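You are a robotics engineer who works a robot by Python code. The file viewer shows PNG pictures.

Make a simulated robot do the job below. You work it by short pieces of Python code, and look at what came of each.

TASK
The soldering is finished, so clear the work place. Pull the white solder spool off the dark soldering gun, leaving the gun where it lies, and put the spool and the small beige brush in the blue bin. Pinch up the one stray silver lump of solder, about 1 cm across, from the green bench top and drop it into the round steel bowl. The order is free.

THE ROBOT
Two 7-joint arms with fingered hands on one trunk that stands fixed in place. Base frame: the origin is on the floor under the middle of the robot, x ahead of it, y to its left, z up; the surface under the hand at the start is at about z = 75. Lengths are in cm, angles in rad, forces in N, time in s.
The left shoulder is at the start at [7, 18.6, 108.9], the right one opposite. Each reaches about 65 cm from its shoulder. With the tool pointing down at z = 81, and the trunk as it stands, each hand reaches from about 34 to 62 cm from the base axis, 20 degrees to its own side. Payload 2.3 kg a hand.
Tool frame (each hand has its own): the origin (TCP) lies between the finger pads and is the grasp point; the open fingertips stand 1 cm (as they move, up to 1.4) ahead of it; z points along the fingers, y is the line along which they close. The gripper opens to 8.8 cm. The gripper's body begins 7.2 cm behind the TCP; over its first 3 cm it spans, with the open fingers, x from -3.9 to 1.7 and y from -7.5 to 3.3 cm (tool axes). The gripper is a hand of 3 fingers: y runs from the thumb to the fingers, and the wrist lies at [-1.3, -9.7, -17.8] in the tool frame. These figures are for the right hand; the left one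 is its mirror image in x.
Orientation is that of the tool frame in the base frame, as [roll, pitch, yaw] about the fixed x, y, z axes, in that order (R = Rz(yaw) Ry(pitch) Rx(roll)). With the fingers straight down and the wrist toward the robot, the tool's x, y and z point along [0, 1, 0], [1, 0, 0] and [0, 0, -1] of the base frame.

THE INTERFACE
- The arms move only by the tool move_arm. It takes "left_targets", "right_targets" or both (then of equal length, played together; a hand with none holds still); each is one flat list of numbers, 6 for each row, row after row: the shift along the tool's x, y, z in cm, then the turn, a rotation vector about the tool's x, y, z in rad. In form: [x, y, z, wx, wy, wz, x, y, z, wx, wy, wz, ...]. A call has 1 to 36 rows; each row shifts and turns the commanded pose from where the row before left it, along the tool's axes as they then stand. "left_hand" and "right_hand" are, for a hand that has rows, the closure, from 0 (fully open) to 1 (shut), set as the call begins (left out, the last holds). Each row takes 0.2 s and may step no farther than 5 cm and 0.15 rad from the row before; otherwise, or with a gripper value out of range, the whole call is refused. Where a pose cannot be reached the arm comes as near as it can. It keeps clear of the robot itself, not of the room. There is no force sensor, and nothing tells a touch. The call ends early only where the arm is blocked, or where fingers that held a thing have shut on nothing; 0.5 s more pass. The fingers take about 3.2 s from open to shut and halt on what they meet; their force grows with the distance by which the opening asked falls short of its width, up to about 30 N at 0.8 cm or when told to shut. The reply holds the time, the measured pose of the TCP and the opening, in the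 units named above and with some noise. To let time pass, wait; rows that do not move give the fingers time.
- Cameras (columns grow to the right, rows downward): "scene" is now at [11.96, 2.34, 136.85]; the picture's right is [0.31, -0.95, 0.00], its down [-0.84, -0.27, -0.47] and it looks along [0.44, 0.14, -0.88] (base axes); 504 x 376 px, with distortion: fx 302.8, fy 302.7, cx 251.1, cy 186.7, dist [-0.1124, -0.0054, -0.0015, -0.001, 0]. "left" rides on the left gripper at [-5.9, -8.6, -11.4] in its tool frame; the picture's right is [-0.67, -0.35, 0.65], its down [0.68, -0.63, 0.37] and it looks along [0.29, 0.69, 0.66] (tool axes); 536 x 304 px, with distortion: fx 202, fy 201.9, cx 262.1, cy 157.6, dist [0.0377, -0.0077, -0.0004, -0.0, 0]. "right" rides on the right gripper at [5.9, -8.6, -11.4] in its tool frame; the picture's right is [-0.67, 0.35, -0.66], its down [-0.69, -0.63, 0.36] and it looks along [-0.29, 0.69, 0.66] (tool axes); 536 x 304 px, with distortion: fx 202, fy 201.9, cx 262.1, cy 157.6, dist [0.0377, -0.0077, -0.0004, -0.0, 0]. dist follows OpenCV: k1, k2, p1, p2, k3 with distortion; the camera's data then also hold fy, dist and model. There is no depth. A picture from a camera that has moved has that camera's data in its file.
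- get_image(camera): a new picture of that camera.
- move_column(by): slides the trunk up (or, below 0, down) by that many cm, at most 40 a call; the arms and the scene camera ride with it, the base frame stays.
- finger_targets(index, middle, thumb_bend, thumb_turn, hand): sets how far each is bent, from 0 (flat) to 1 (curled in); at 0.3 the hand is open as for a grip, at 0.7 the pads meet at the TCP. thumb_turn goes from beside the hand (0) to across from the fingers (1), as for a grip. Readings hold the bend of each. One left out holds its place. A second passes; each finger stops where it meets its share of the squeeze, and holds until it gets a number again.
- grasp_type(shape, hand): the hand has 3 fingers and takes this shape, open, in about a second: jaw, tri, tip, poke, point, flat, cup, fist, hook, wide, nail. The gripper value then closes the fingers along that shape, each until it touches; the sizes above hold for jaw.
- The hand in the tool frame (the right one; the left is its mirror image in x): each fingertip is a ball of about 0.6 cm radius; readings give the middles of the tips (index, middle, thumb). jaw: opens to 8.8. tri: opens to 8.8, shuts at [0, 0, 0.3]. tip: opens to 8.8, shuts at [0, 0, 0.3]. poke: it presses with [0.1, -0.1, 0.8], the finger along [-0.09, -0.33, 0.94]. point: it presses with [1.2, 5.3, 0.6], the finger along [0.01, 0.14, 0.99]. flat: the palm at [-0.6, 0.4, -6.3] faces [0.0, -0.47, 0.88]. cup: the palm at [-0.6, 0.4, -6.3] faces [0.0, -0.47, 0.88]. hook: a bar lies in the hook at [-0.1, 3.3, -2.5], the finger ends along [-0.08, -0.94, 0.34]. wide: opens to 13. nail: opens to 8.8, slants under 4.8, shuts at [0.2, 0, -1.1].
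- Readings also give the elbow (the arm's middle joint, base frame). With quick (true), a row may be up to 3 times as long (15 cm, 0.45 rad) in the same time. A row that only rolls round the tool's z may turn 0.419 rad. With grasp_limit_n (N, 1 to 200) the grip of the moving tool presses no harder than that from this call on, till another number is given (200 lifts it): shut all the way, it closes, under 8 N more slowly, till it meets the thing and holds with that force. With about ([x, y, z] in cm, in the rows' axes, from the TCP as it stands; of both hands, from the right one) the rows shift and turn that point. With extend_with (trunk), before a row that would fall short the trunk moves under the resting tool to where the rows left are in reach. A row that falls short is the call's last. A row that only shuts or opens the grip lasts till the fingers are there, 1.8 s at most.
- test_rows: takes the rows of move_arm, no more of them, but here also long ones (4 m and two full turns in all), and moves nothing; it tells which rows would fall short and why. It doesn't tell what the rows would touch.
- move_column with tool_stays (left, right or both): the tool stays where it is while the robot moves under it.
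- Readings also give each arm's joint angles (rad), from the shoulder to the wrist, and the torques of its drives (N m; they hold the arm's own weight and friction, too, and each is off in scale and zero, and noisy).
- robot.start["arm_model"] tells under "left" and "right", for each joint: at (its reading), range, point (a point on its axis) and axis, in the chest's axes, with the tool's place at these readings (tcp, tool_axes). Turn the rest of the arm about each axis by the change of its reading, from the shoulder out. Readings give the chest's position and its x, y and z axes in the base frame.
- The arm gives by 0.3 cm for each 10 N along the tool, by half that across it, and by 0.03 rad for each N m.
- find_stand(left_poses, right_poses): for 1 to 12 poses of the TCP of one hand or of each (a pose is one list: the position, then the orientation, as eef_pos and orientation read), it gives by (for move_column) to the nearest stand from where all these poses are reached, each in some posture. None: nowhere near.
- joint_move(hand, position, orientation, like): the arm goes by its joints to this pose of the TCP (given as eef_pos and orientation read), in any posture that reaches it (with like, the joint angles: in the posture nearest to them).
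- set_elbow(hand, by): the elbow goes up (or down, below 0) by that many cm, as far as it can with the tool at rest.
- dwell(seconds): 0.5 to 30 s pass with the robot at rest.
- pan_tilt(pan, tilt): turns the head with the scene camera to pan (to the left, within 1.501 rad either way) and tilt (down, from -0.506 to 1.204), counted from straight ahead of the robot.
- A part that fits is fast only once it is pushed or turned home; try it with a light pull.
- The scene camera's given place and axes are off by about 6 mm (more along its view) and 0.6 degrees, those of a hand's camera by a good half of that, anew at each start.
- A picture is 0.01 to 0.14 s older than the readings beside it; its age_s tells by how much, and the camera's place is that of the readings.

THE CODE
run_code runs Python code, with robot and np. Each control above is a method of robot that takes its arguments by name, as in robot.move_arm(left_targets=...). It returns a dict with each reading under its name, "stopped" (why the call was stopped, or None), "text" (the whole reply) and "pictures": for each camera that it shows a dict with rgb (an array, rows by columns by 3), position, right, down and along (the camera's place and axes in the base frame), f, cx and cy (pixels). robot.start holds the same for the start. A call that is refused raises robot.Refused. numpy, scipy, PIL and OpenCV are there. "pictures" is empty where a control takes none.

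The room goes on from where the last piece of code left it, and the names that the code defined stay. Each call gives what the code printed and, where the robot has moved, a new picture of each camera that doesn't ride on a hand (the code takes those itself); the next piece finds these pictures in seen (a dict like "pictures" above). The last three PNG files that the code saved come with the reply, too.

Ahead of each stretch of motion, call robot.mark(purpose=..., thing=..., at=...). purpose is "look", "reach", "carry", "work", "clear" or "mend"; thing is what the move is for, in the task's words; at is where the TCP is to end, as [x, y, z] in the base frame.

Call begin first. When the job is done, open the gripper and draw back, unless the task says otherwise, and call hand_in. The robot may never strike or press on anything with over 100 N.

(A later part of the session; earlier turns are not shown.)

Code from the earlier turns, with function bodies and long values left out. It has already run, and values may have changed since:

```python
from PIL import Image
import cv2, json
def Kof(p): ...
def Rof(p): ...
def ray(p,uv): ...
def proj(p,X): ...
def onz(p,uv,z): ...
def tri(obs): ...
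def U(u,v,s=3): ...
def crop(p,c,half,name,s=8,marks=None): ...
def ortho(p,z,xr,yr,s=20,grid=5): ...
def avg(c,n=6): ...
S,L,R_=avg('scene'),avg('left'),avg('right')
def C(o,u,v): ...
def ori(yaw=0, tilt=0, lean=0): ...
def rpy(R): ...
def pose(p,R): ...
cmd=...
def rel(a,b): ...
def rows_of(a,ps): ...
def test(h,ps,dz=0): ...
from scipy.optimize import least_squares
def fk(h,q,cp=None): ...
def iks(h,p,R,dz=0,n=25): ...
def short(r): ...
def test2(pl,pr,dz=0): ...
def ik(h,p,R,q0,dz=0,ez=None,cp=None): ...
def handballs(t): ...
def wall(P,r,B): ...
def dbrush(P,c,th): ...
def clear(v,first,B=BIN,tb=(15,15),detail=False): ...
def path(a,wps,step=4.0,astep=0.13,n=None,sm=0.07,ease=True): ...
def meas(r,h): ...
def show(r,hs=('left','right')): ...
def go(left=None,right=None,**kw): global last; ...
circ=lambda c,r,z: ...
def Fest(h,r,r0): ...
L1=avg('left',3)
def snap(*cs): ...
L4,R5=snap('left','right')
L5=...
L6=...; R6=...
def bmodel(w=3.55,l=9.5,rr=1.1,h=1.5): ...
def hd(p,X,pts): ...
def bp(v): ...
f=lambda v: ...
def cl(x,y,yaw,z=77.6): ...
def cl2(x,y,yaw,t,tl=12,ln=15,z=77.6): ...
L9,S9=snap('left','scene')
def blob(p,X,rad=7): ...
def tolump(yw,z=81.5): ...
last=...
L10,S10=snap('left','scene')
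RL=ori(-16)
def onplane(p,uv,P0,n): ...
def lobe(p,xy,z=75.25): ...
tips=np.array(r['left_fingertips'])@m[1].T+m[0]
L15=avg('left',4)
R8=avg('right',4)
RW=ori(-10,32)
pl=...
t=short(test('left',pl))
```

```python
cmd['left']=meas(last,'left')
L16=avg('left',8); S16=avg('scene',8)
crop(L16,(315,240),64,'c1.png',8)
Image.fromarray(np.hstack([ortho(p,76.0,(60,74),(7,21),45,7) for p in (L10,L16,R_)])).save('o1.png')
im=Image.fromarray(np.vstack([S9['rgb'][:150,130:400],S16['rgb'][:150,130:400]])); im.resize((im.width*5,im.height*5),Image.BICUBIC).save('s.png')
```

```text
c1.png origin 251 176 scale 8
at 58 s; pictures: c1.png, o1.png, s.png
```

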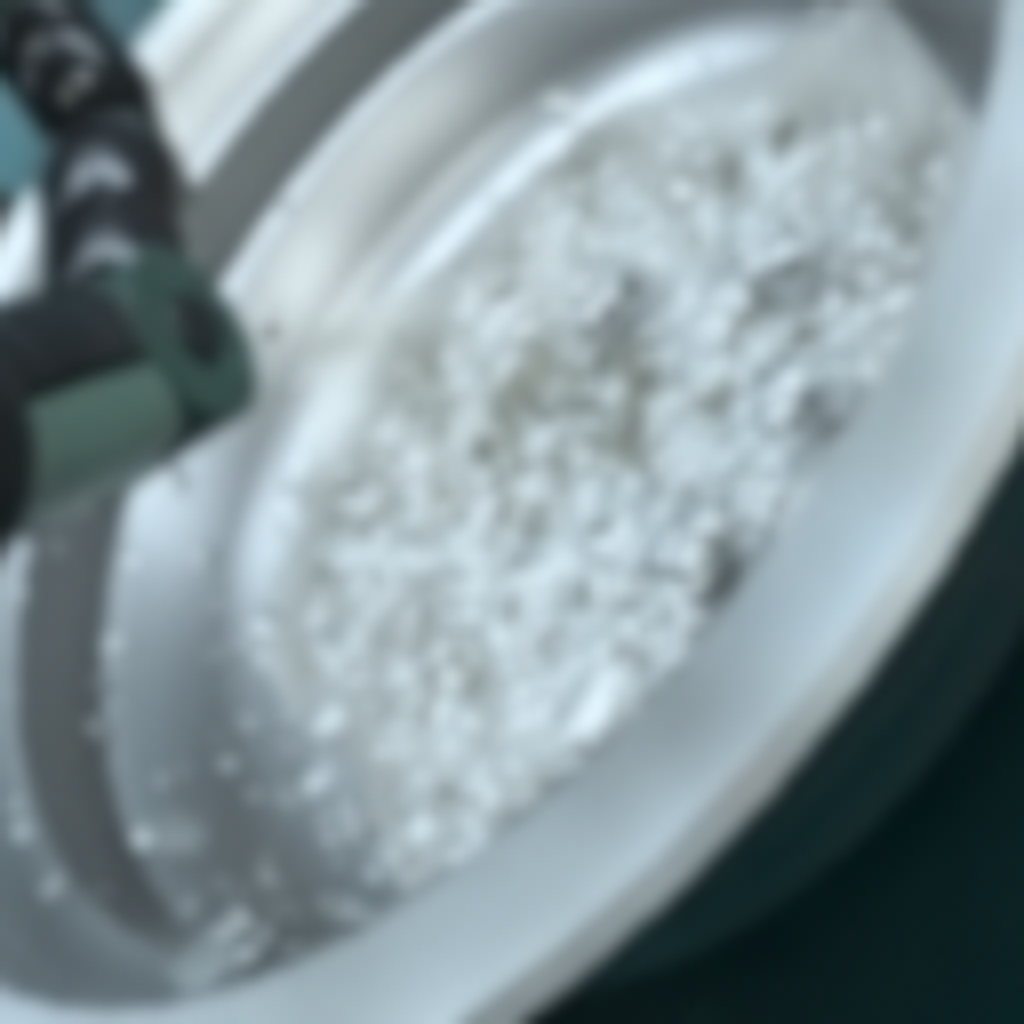

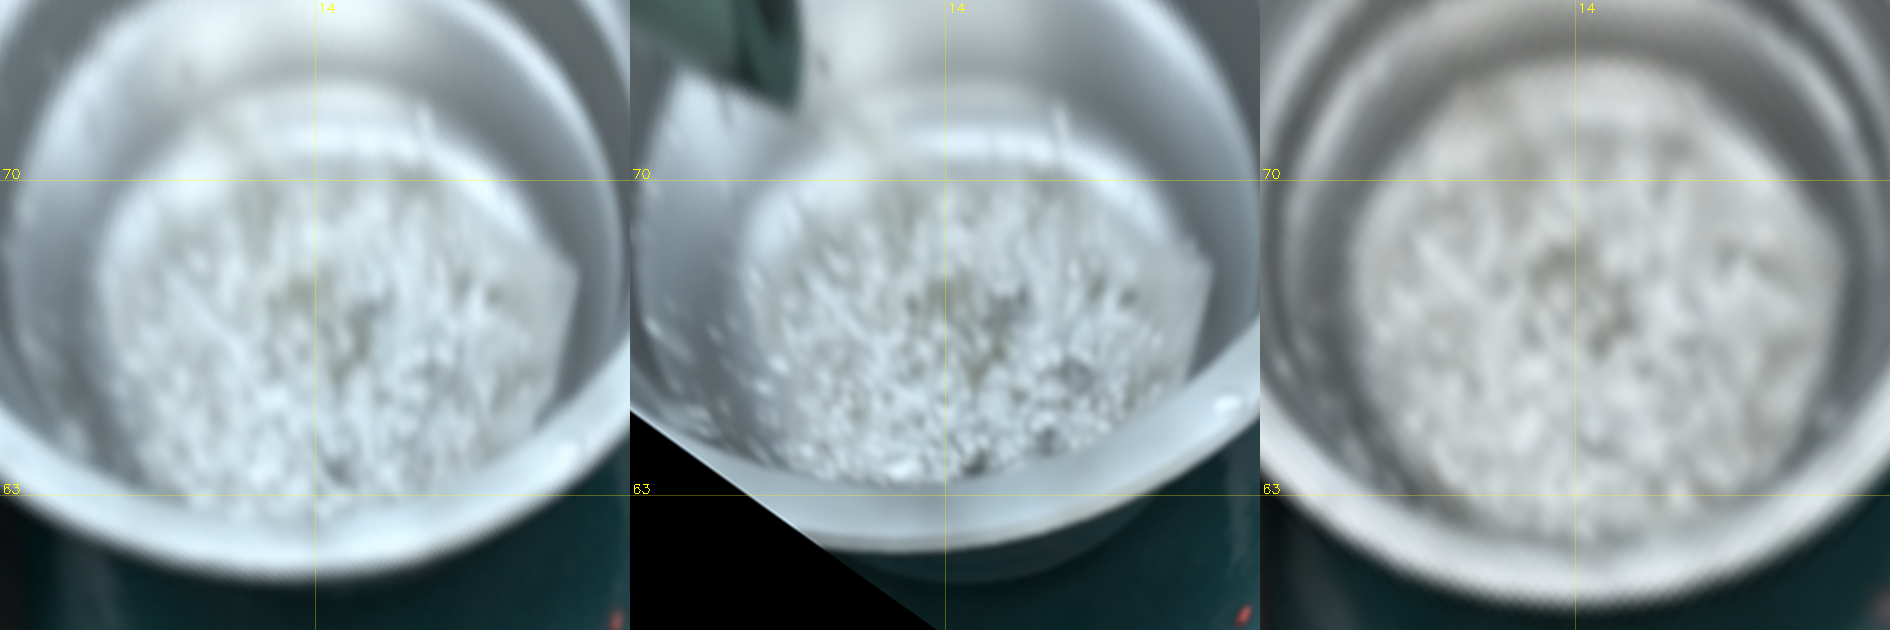

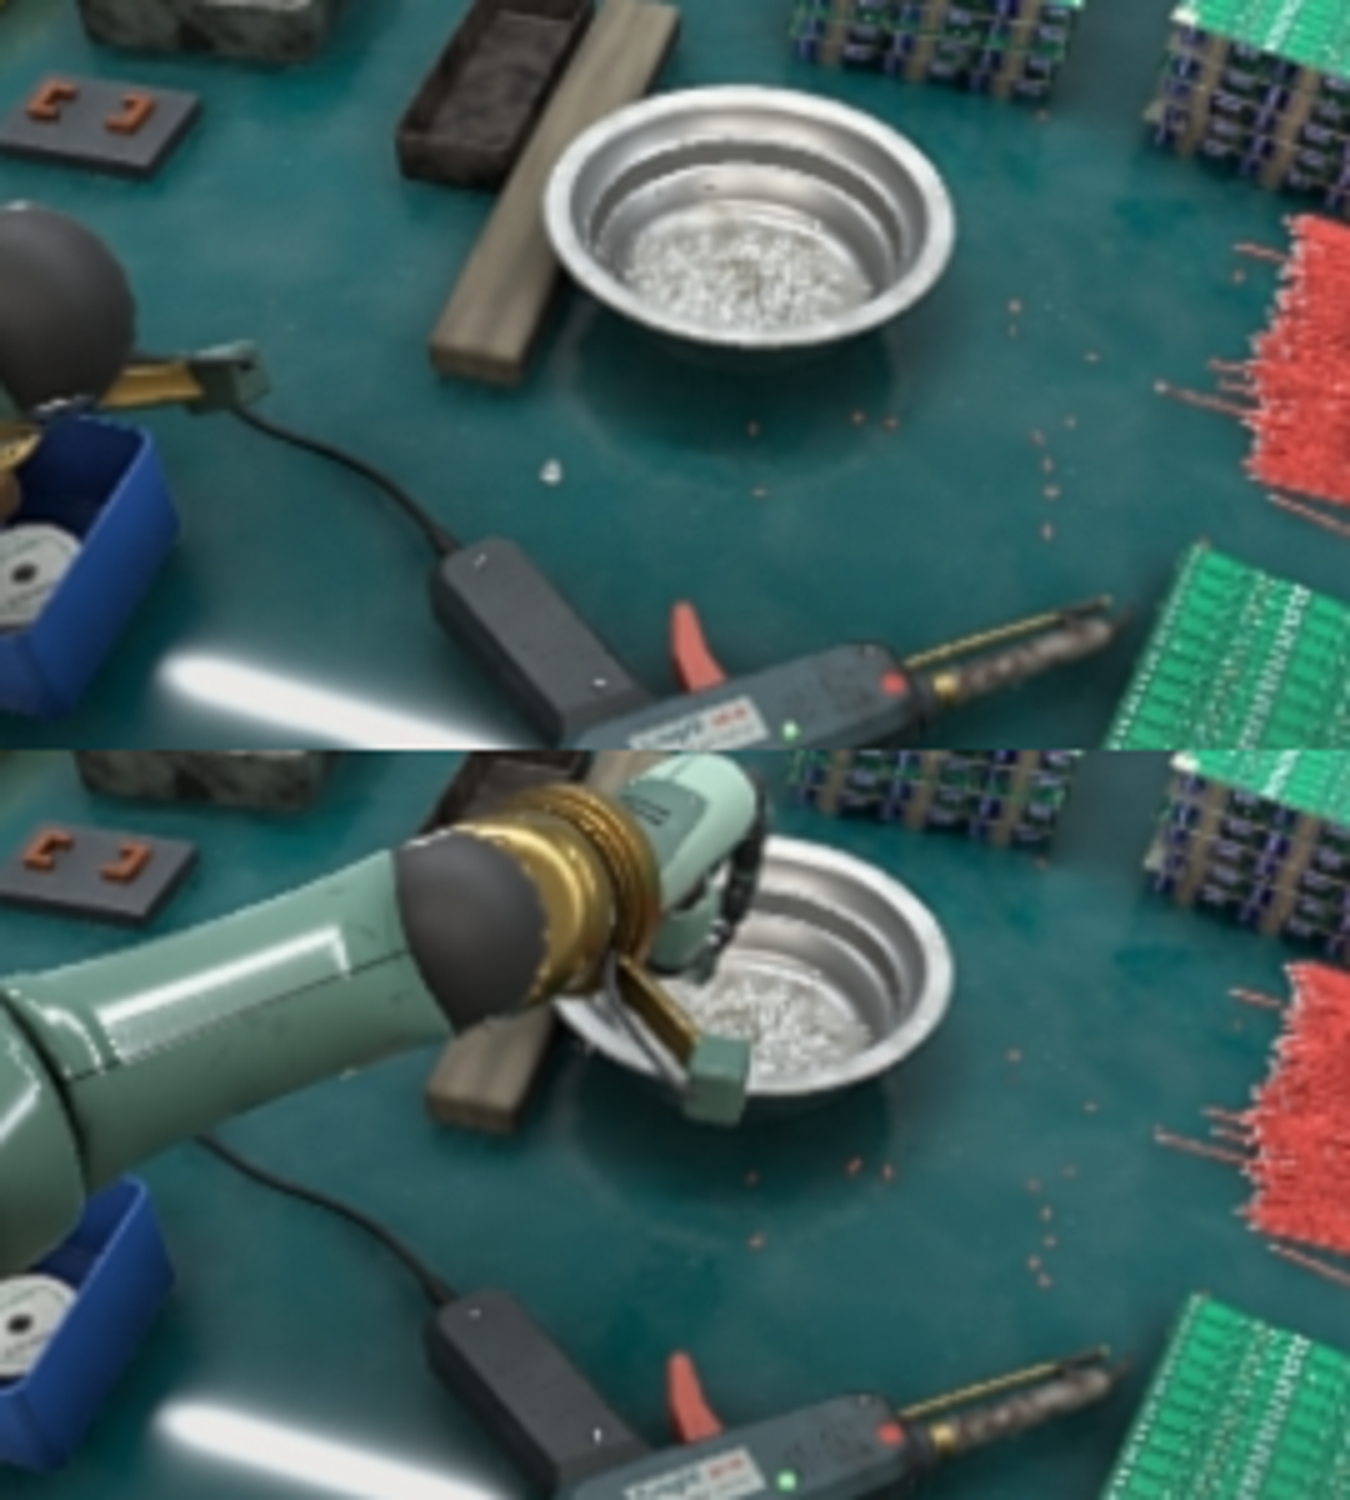

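```python
def big(p,x0,x1,y0,y1,s,g=1.0):
    a=p['rgb'][y0:y1,x0:x1].astype(float)/255; a=(a**g*255).astype('u1'); return cv2.resize(a,None,fx=s,fy=s,interpolation=cv2.INTER_CUBIC)
R9=avg('right',8)
Image.fromarray(np.hstack([big(p,225,285,35,85,12,.6) for p in (S9,S16)])).save('s.png')
Image.fromarray(np.hstack([big(p,200,305,45,140,8,.6) for p in (R6,R9)])).save('r.png')
print(onz(S16,(130+585/5,(1048-750)/5),75.25), proj(R9,onz(S16,(130+585/5,(1048-750)/5),75.25)))
```

```text
[64.11 20.05 75.25] [[242.89  83.55]]
at 58 s; pictures: s.png, r.png
```

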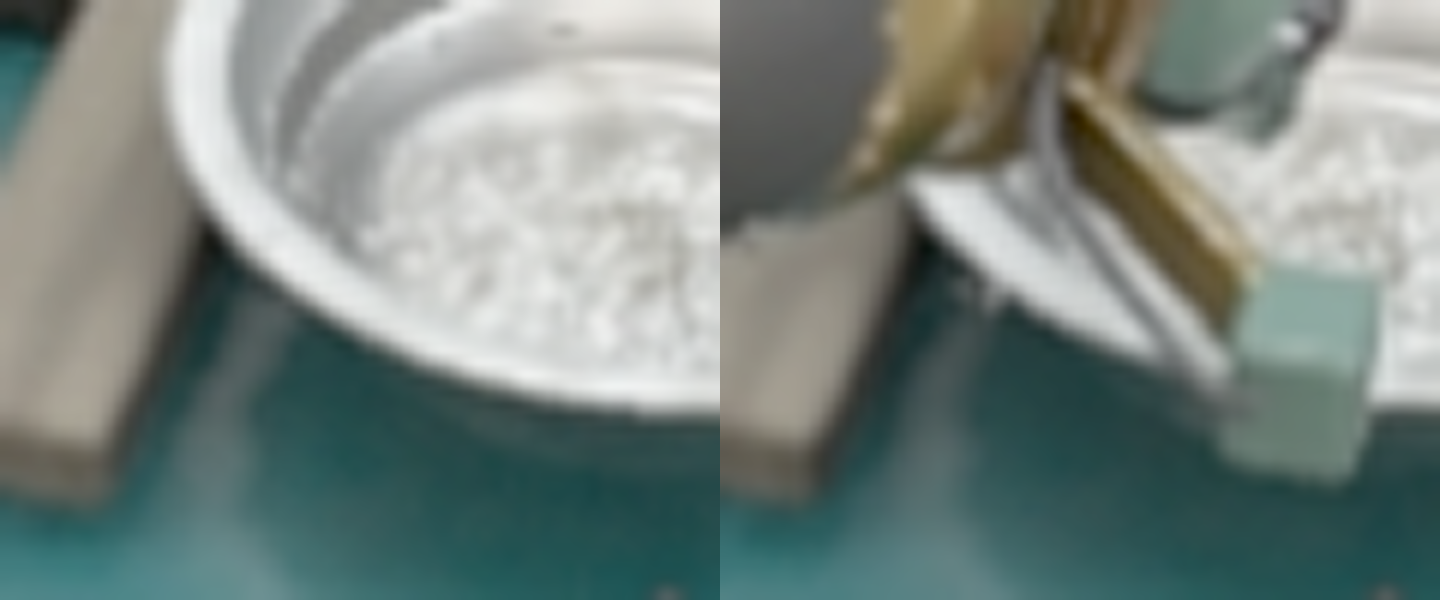

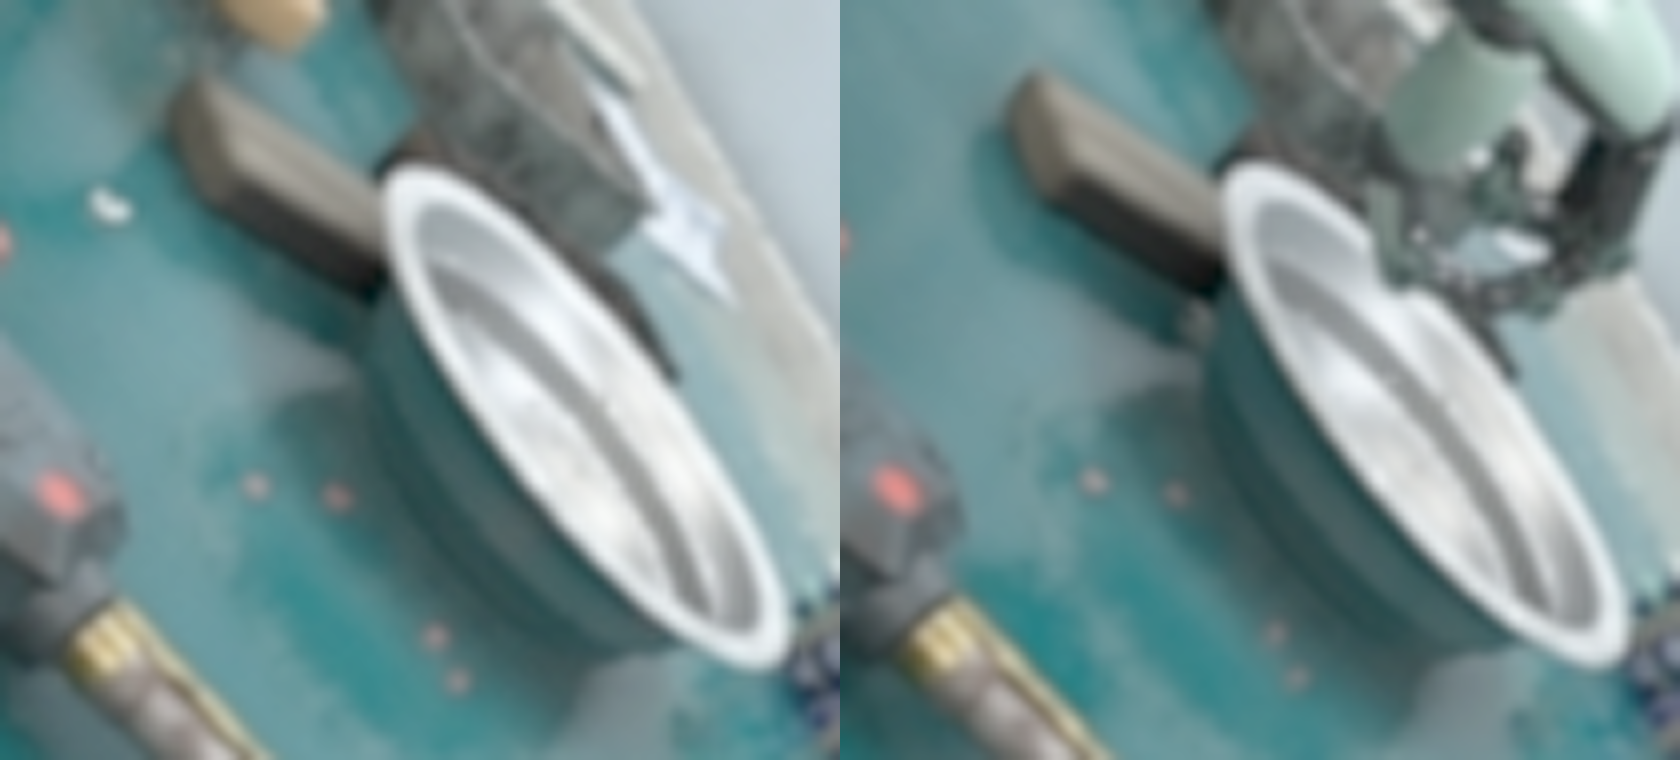

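```python
print('lump',tri([(S16,(225+(985-720+.5)/12-.5,35+(292+.5)/12-.5)),(R9,(200+(1195-840+.5)/8-.5,45+(325+.5)/8-.5))]))
rim={'L10':(L10,[(1040,15),(1118,48),(1141,125),(1115,225),(1060,305),(975,385),(890,432),(810,449),(745,422),(720,345),(745,245),(810,145),(900,65)]),
 'L16':(L16,[(1075,371),(1150,398),(1191,490),(1175,595),(1130,700),(1060,805),(680,825),(870,468),(970,400)]),
 'R_':(R_,[(500,253),(590,280),(650,345),(663,395),(640,450),(570,469),(480,440),(425,365),(420,315),(445,272)]),
 'R6':(R6,[(757,198),(743,210),(752,255),(800,322),(850,368),(885,386),(896,370),(880,325),(830,258),(790,215)])}
tt=np.linspace(0,2*np.pi,200)
def fr(v,keys): return np.concatenate([hd(rim[k][0],circ(v[:2],v[2],v[3]),[U(*q) for q in rim[k][1]]) for k in keys])
for keys in (['L10','L16'],['R_','R6'],list(rim)):
    s=least_squares(fr,[66.9,13.8,8.5,80],args=(keys,),diff_step=3e-4); print(keys,s.x,np.abs(s.fun).mean())
Image.fromarray(np.vstack([np.hstack([ortho(p,z,(54,72),(16,28),28,2) for p in (L5,L6,L1,R_,R5)]) for z in (76.7,75.0)])).save('o1.png')
tt=np.linspace(0,2*np.pi,60); bc=s.x[:2]
crop(R6,(270,100),42,'c1.png',12,np.vstack([proj(R6,circ(bc,r_,z)) for r_,z in [(5.0,75),(6.2,76.5),(7.2,78.3),(8.5,s.x[3])]]))
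```

```text
lump (array([64.93, 20.37, 74.84]), [0.09, 0.09])
['L10', 'L16'] [66.85 13.75  8.51 79.62] 1.0569050833504348
['R_', 'R6'] [67.01 13.56  8.82 79.82] 0.5107159106825178
['L10', 'L16', 'R_', 'R6'] [67.1  13.8   8.66 79.51] 1.0515522654030203
c1.png origin 228 58 scale 12
at 58 s; pictures: o1.png, c1.png
```

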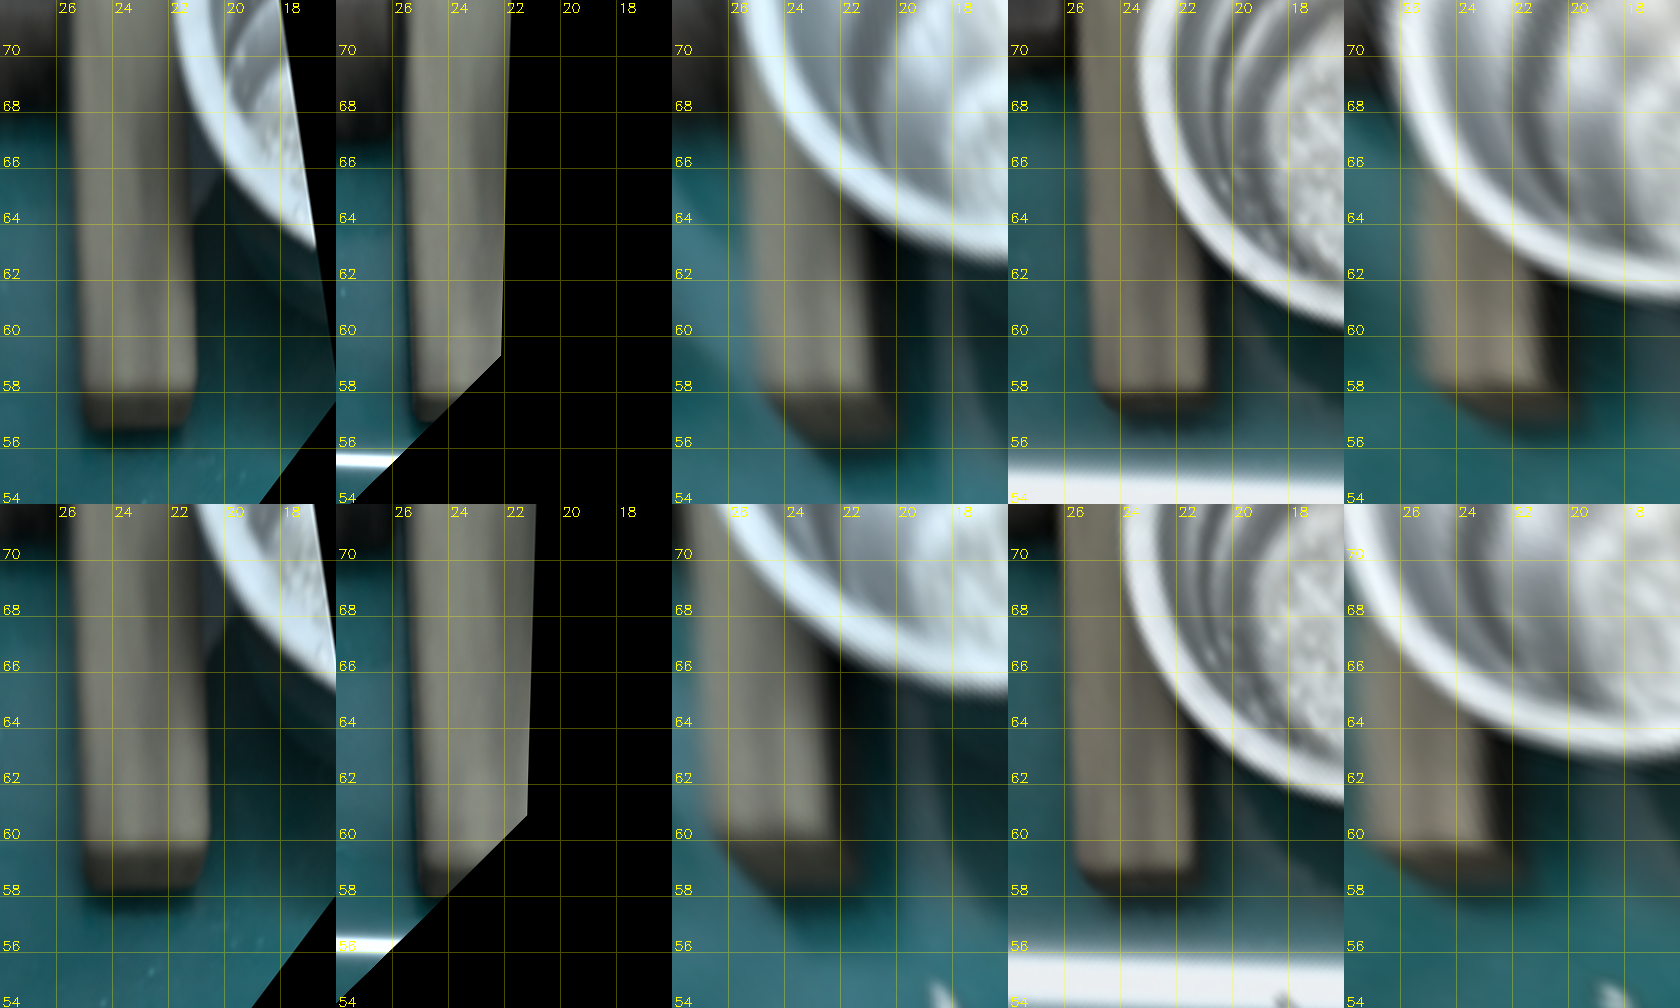

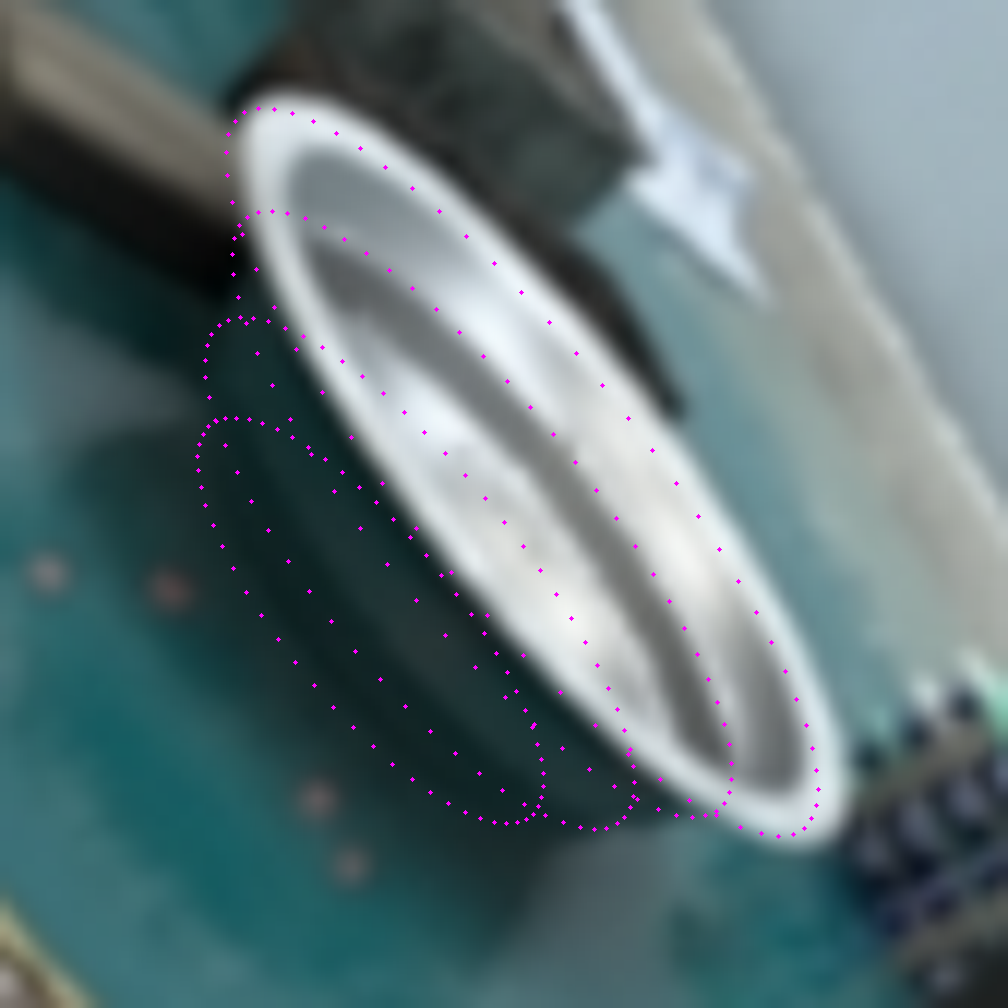

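```python
RK=ori(2,22)
pl=path(cmd['left'],[([65.5,24.9,81.8],RK)],step=3.5)
chk=pl+[([65.8,24.8,77.9],RK),([65.8,19.5,77.9],RK),([65.3,19.6,75.6],RK),([56.5,18.7,75.7],ori(0,12))]
t=short(test('left',chk)); print(t)
if 'every' in t:
    robot.mark(purpose='mend',thing='steel bowl (slide it aside to free the fallen solder lump)',at=[65.8,19.6,77.9])
    r=go(left=pl,left_hand=0.68,grasp_limit_n=200)
    r=robot.finger_targets(index=0.67,middle=0.67,thumb_bend=1.0,thumb_turn=1.0,hand='left'); last=r; show(r,['left'])
    L17,R10=snap('left','right'); m=meas(r,'left'); print(np.array(r['left_fingertips'])@m[1].T+m[0])
    a=ortho(L17,75.2,(57,70),(14,26),70,1); Image.fromarray(((a/255.)**.6*255).astype('u1')).save('o1.png')
```

```text
every row is in reach
t 59.9 stopped None chest [0.5, 0.06, 91.89]
left [65.28 24.78 81.71] err [-0.22 -0.12 -0.09] [-0.04 -0.    0.17] open 2.83 [0.68, 0.93, 0.5, 1.0] [[-0.11, 2.01, -1.08], [0.74, -0.33, -3.96], [-0.08, -2.14, -1.19]]
  q [1.794, 0.478, 1.114, 0.723, 1.573, 0.501, -2.683] tau [8.06, 0.09, 2.07, -1.09, -0.06, -0.47, 0.09] elbow [27.76, 27.31, 95.66]
left joints allow a turn about the tool's z of [0.0, 0.0]
t 61.2 stopped None chest [0.5, 0.06, 91.89]
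left [65.28 24.77 81.69] err [-0.22 -0.13 -0.11] [-0.04 -0.04  0.09] open 0.58 [0.56, 0.8, 0.9, 1.0] [[-0.65, 2.1, 0.37], [0.82, -0.17, -1.64], [-0.69, 1.97, -1.68]]
  q [1.792, 0.478, 1.115, 0.723, 1.574, 0.503, -2.684] tau [7.97, -0.23, 2.05, -1.06, -0.07, -0.47, 0.07] elbow [27.76, 27.31, 95.66]
[[67.39 24.19 82.13]
 [64.48 25.56 83.15]
 [66.5  24.12 83.99]]
at 61 s; pictures: scene, left_.png, right_.png, o1.png
```

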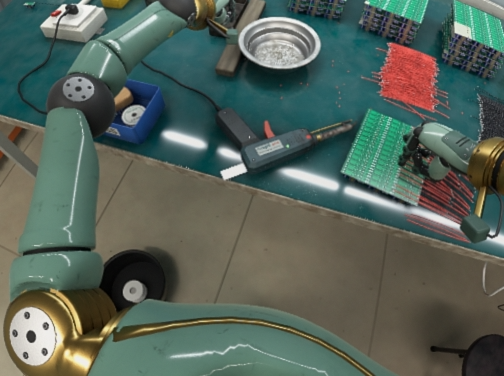

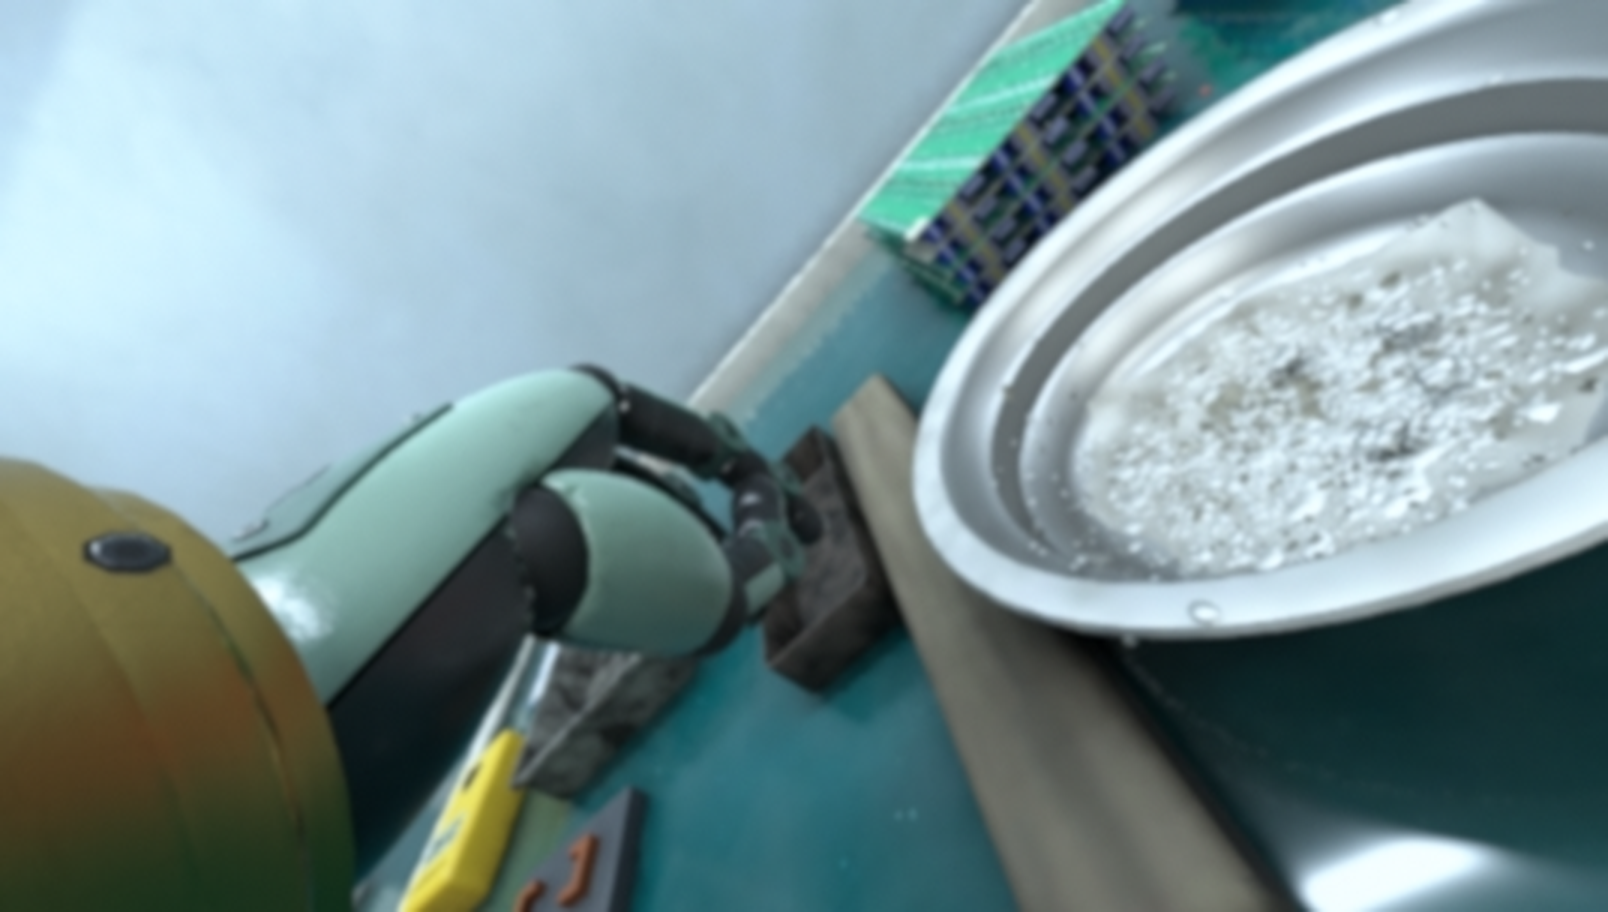

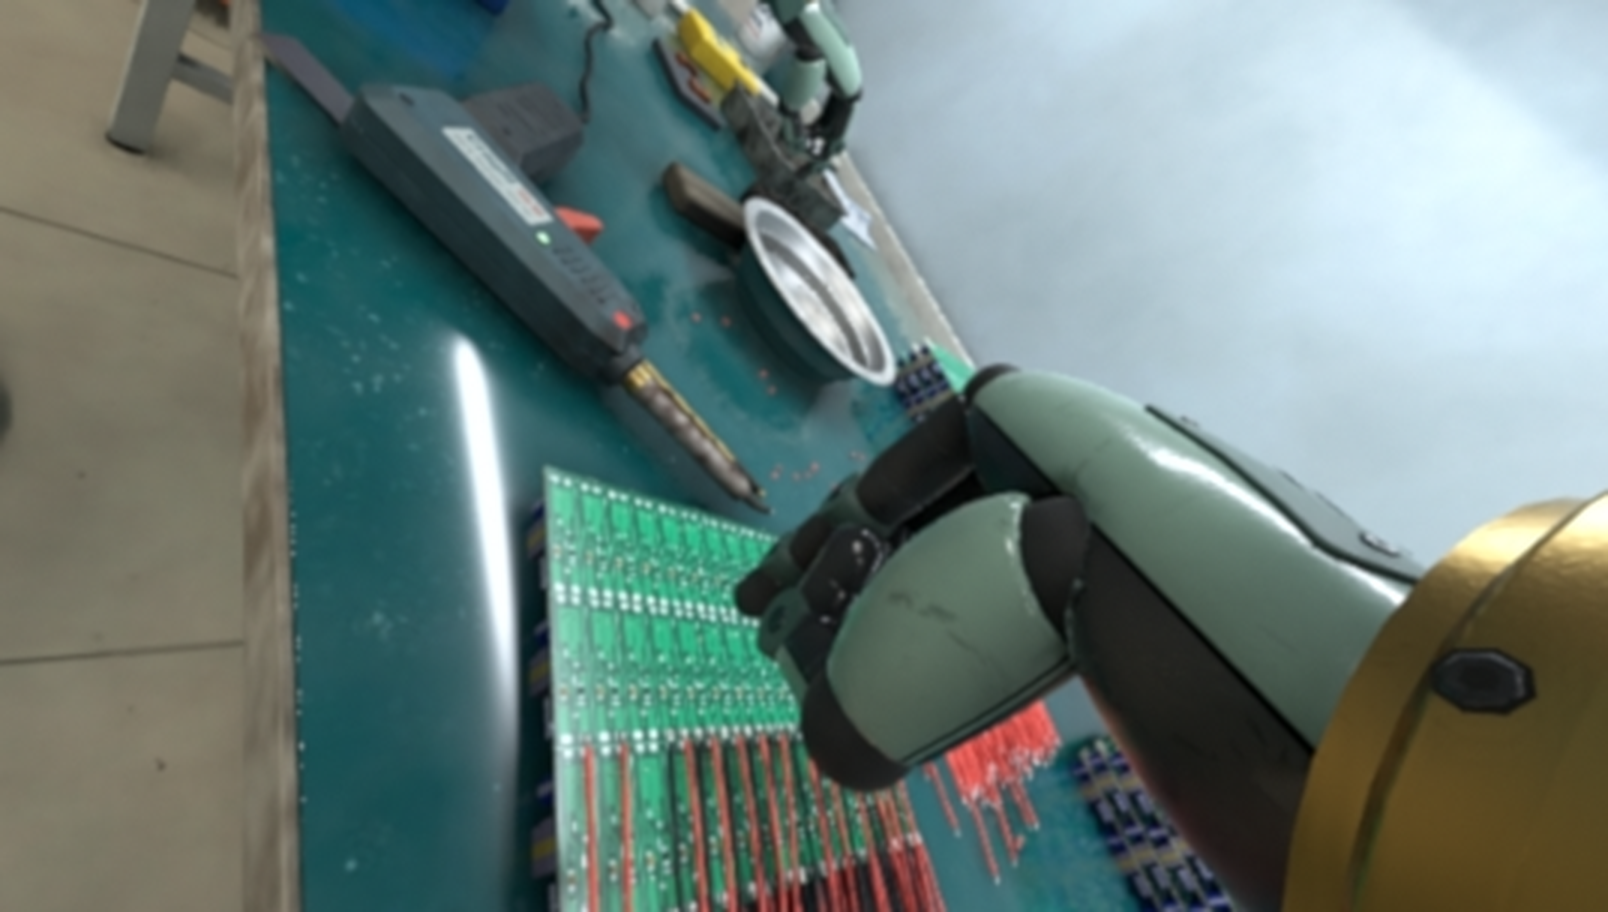

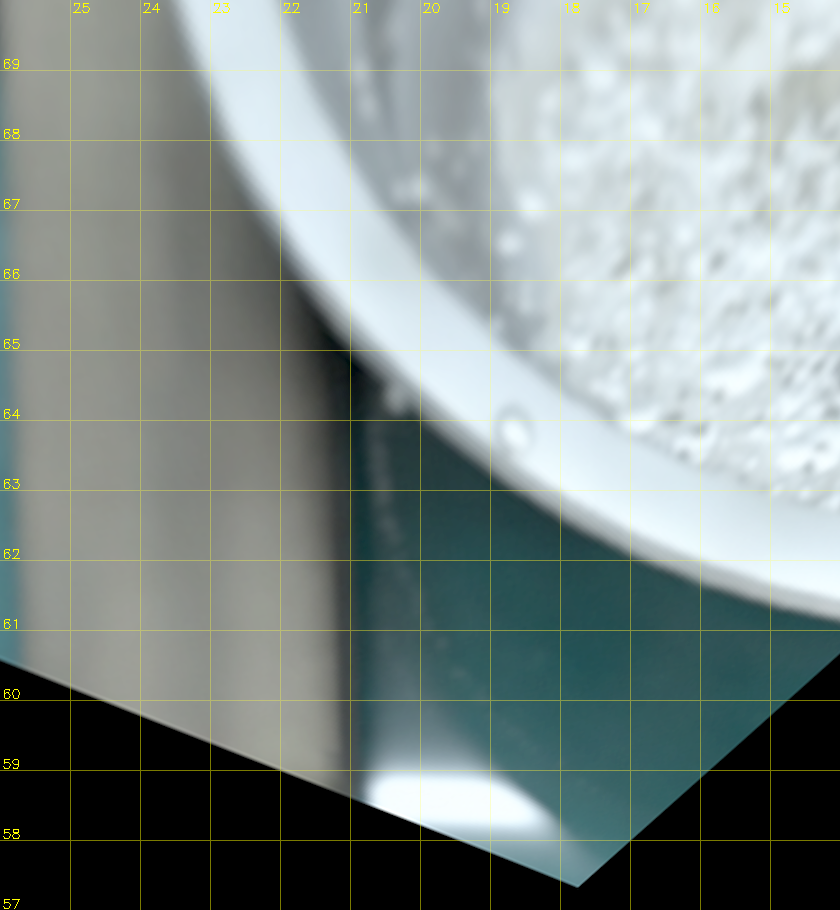

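```python
r=robot.get_image(camera='left'); show(r,['left'])
m=meas(r,'left'); tips=np.array(r['left_fingertips'])@m[1].T+m[0]; print(tips)
R10=avg('right',8); L17=avg('left',8); S17=avg('scene',8)
Image.fromarray(big(R10,240,305,0,65,14,.6)).save('c1.png'); Image.fromarray(big(L17,185,295,115,225,8,.6)).save('c2.png');Image.fromarray(big(S17,225,285,35,85,12,.6)).save('s.png')
print((proj(R10,tips)-[240,0])*14,(proj(L17,tips)-[185,115])*8)
```

```text
Traceback (most recent call last):
  File "code49", line 2, in <module>
    r=robot.get_image(camera='left'); show(r,['left'])
                                      ~~~~^^^^^^^^^^^^
  File "code11", line 24, in show
    print('t',r['t'],'stopped',r['stopped'],'chest',r['chest position'])
              ~^^^^^
KeyError: 't'
at 61 s; pictures: none, as the robot has not moved
```

```python
r=last; m=meas(r,'left'); tips=np.array(r['left_fingertips'])@m[1].T+m[0]
R10=avg('right',8); L17=avg('left',8); S17=avg('scene',8)
Image.fromarray(big(R10,240,305,0,65,14,.6)).save('c1.png'); Image.fromarray(big(L17,185,295,115,225,8,.6)).save('c2.png');Image.fromarray(big(S17,225,285,35,85,12,.6)).save('s.png')
print((proj(R10,tips)-[240,0])*14,(proj(L17,tips)-[185,115])*8)
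```

```text
[[355.4  813.38]
 [269.94 623.84]
 [406.23 707.49]] [[669.15 461.69]
 [505.09 678.42]
 [538.45 399.01]]
at 61 s; pictures: c1.png, c2.png, s.png
```

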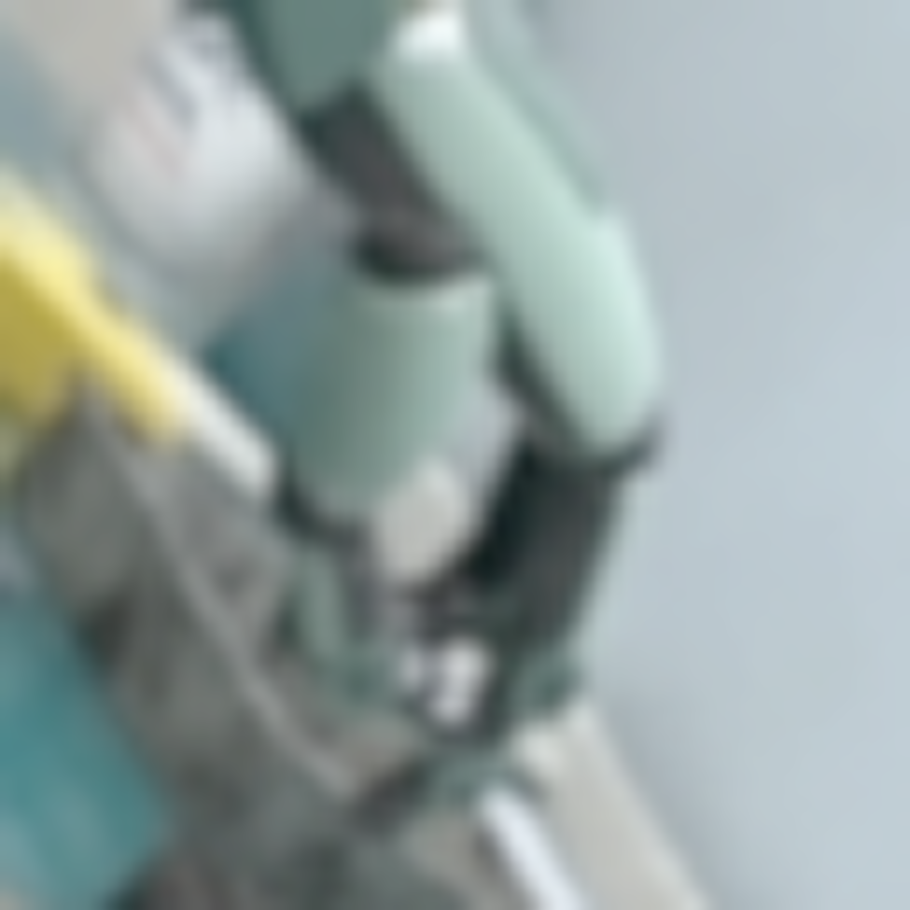

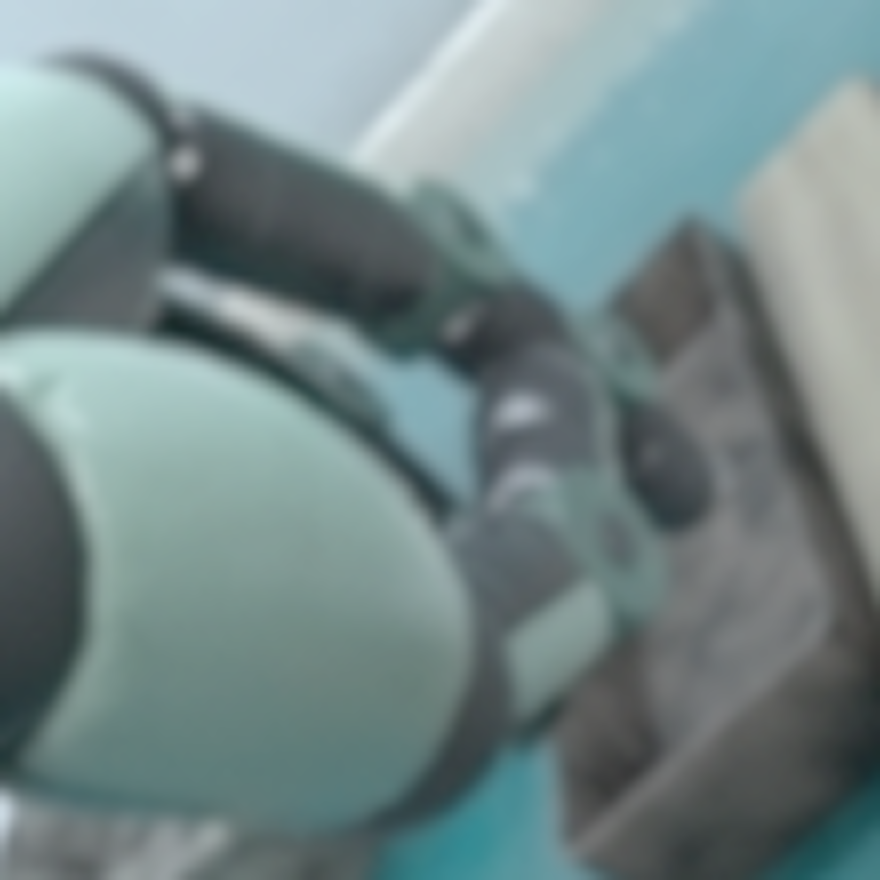

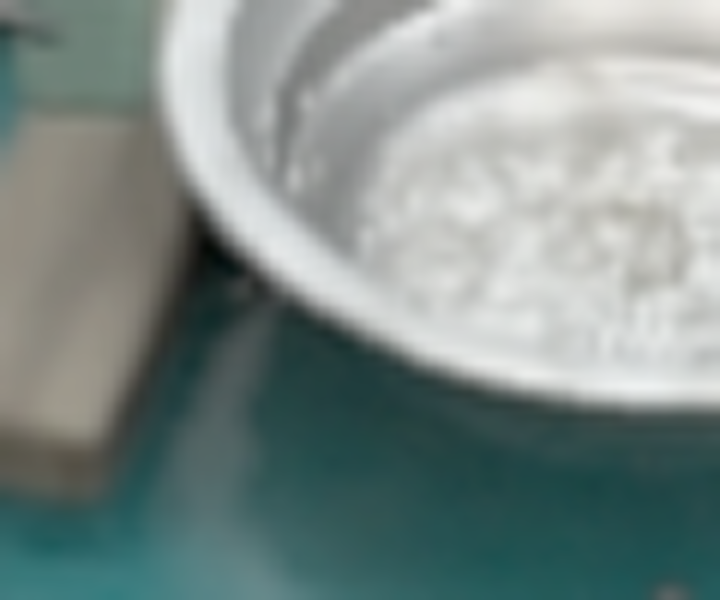

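```python
ra=last
pl=[(p,RK) for p in ([65.3,24.9,80.8],[65.1,24.8,79.4],[65,24.6,78.3],[65,24.2,77.9],[65,23.8,77.9],[65,23.45,77.9])]
r=go(left=pl); print(Fest('left',r,ra))
L18,S18=snap('left','scene')
Image.fromarray(np.hstack([ortho(p,79.7,(56,78),(2,24),30,2) for p in (S17,S18)])).save('o1.png')
```

```text
t 62.9 stopped None chest [0.57, 0.06, 91.99]
left [64.88 23.39 77.88] err [-0.12 -0.06 -0.02] [ 0.02 -0.13  0.18] open 1.68 [0.58, 0.67, 0.99, 0.6] [[-0.52, 1.64, 0.46], [0.9, 0.94, 0.35], [-1.59, 2.63, -2.35]]
  q [1.765, 0.483, 0.998, 0.848, 1.353, 0.407, -2.354] tau [7.53, -0.65, 2.42, -1.56, -0.03, -0.46, 0.04] elbow [28.11, 27.38, 94.66]
left joints allow a turn about the tool's z of [0.0, -0.698]
[ 6.13 -0.19 -2.03]
at 63 s; pictures: scene, left_.png, scene_.png, o1.png
```

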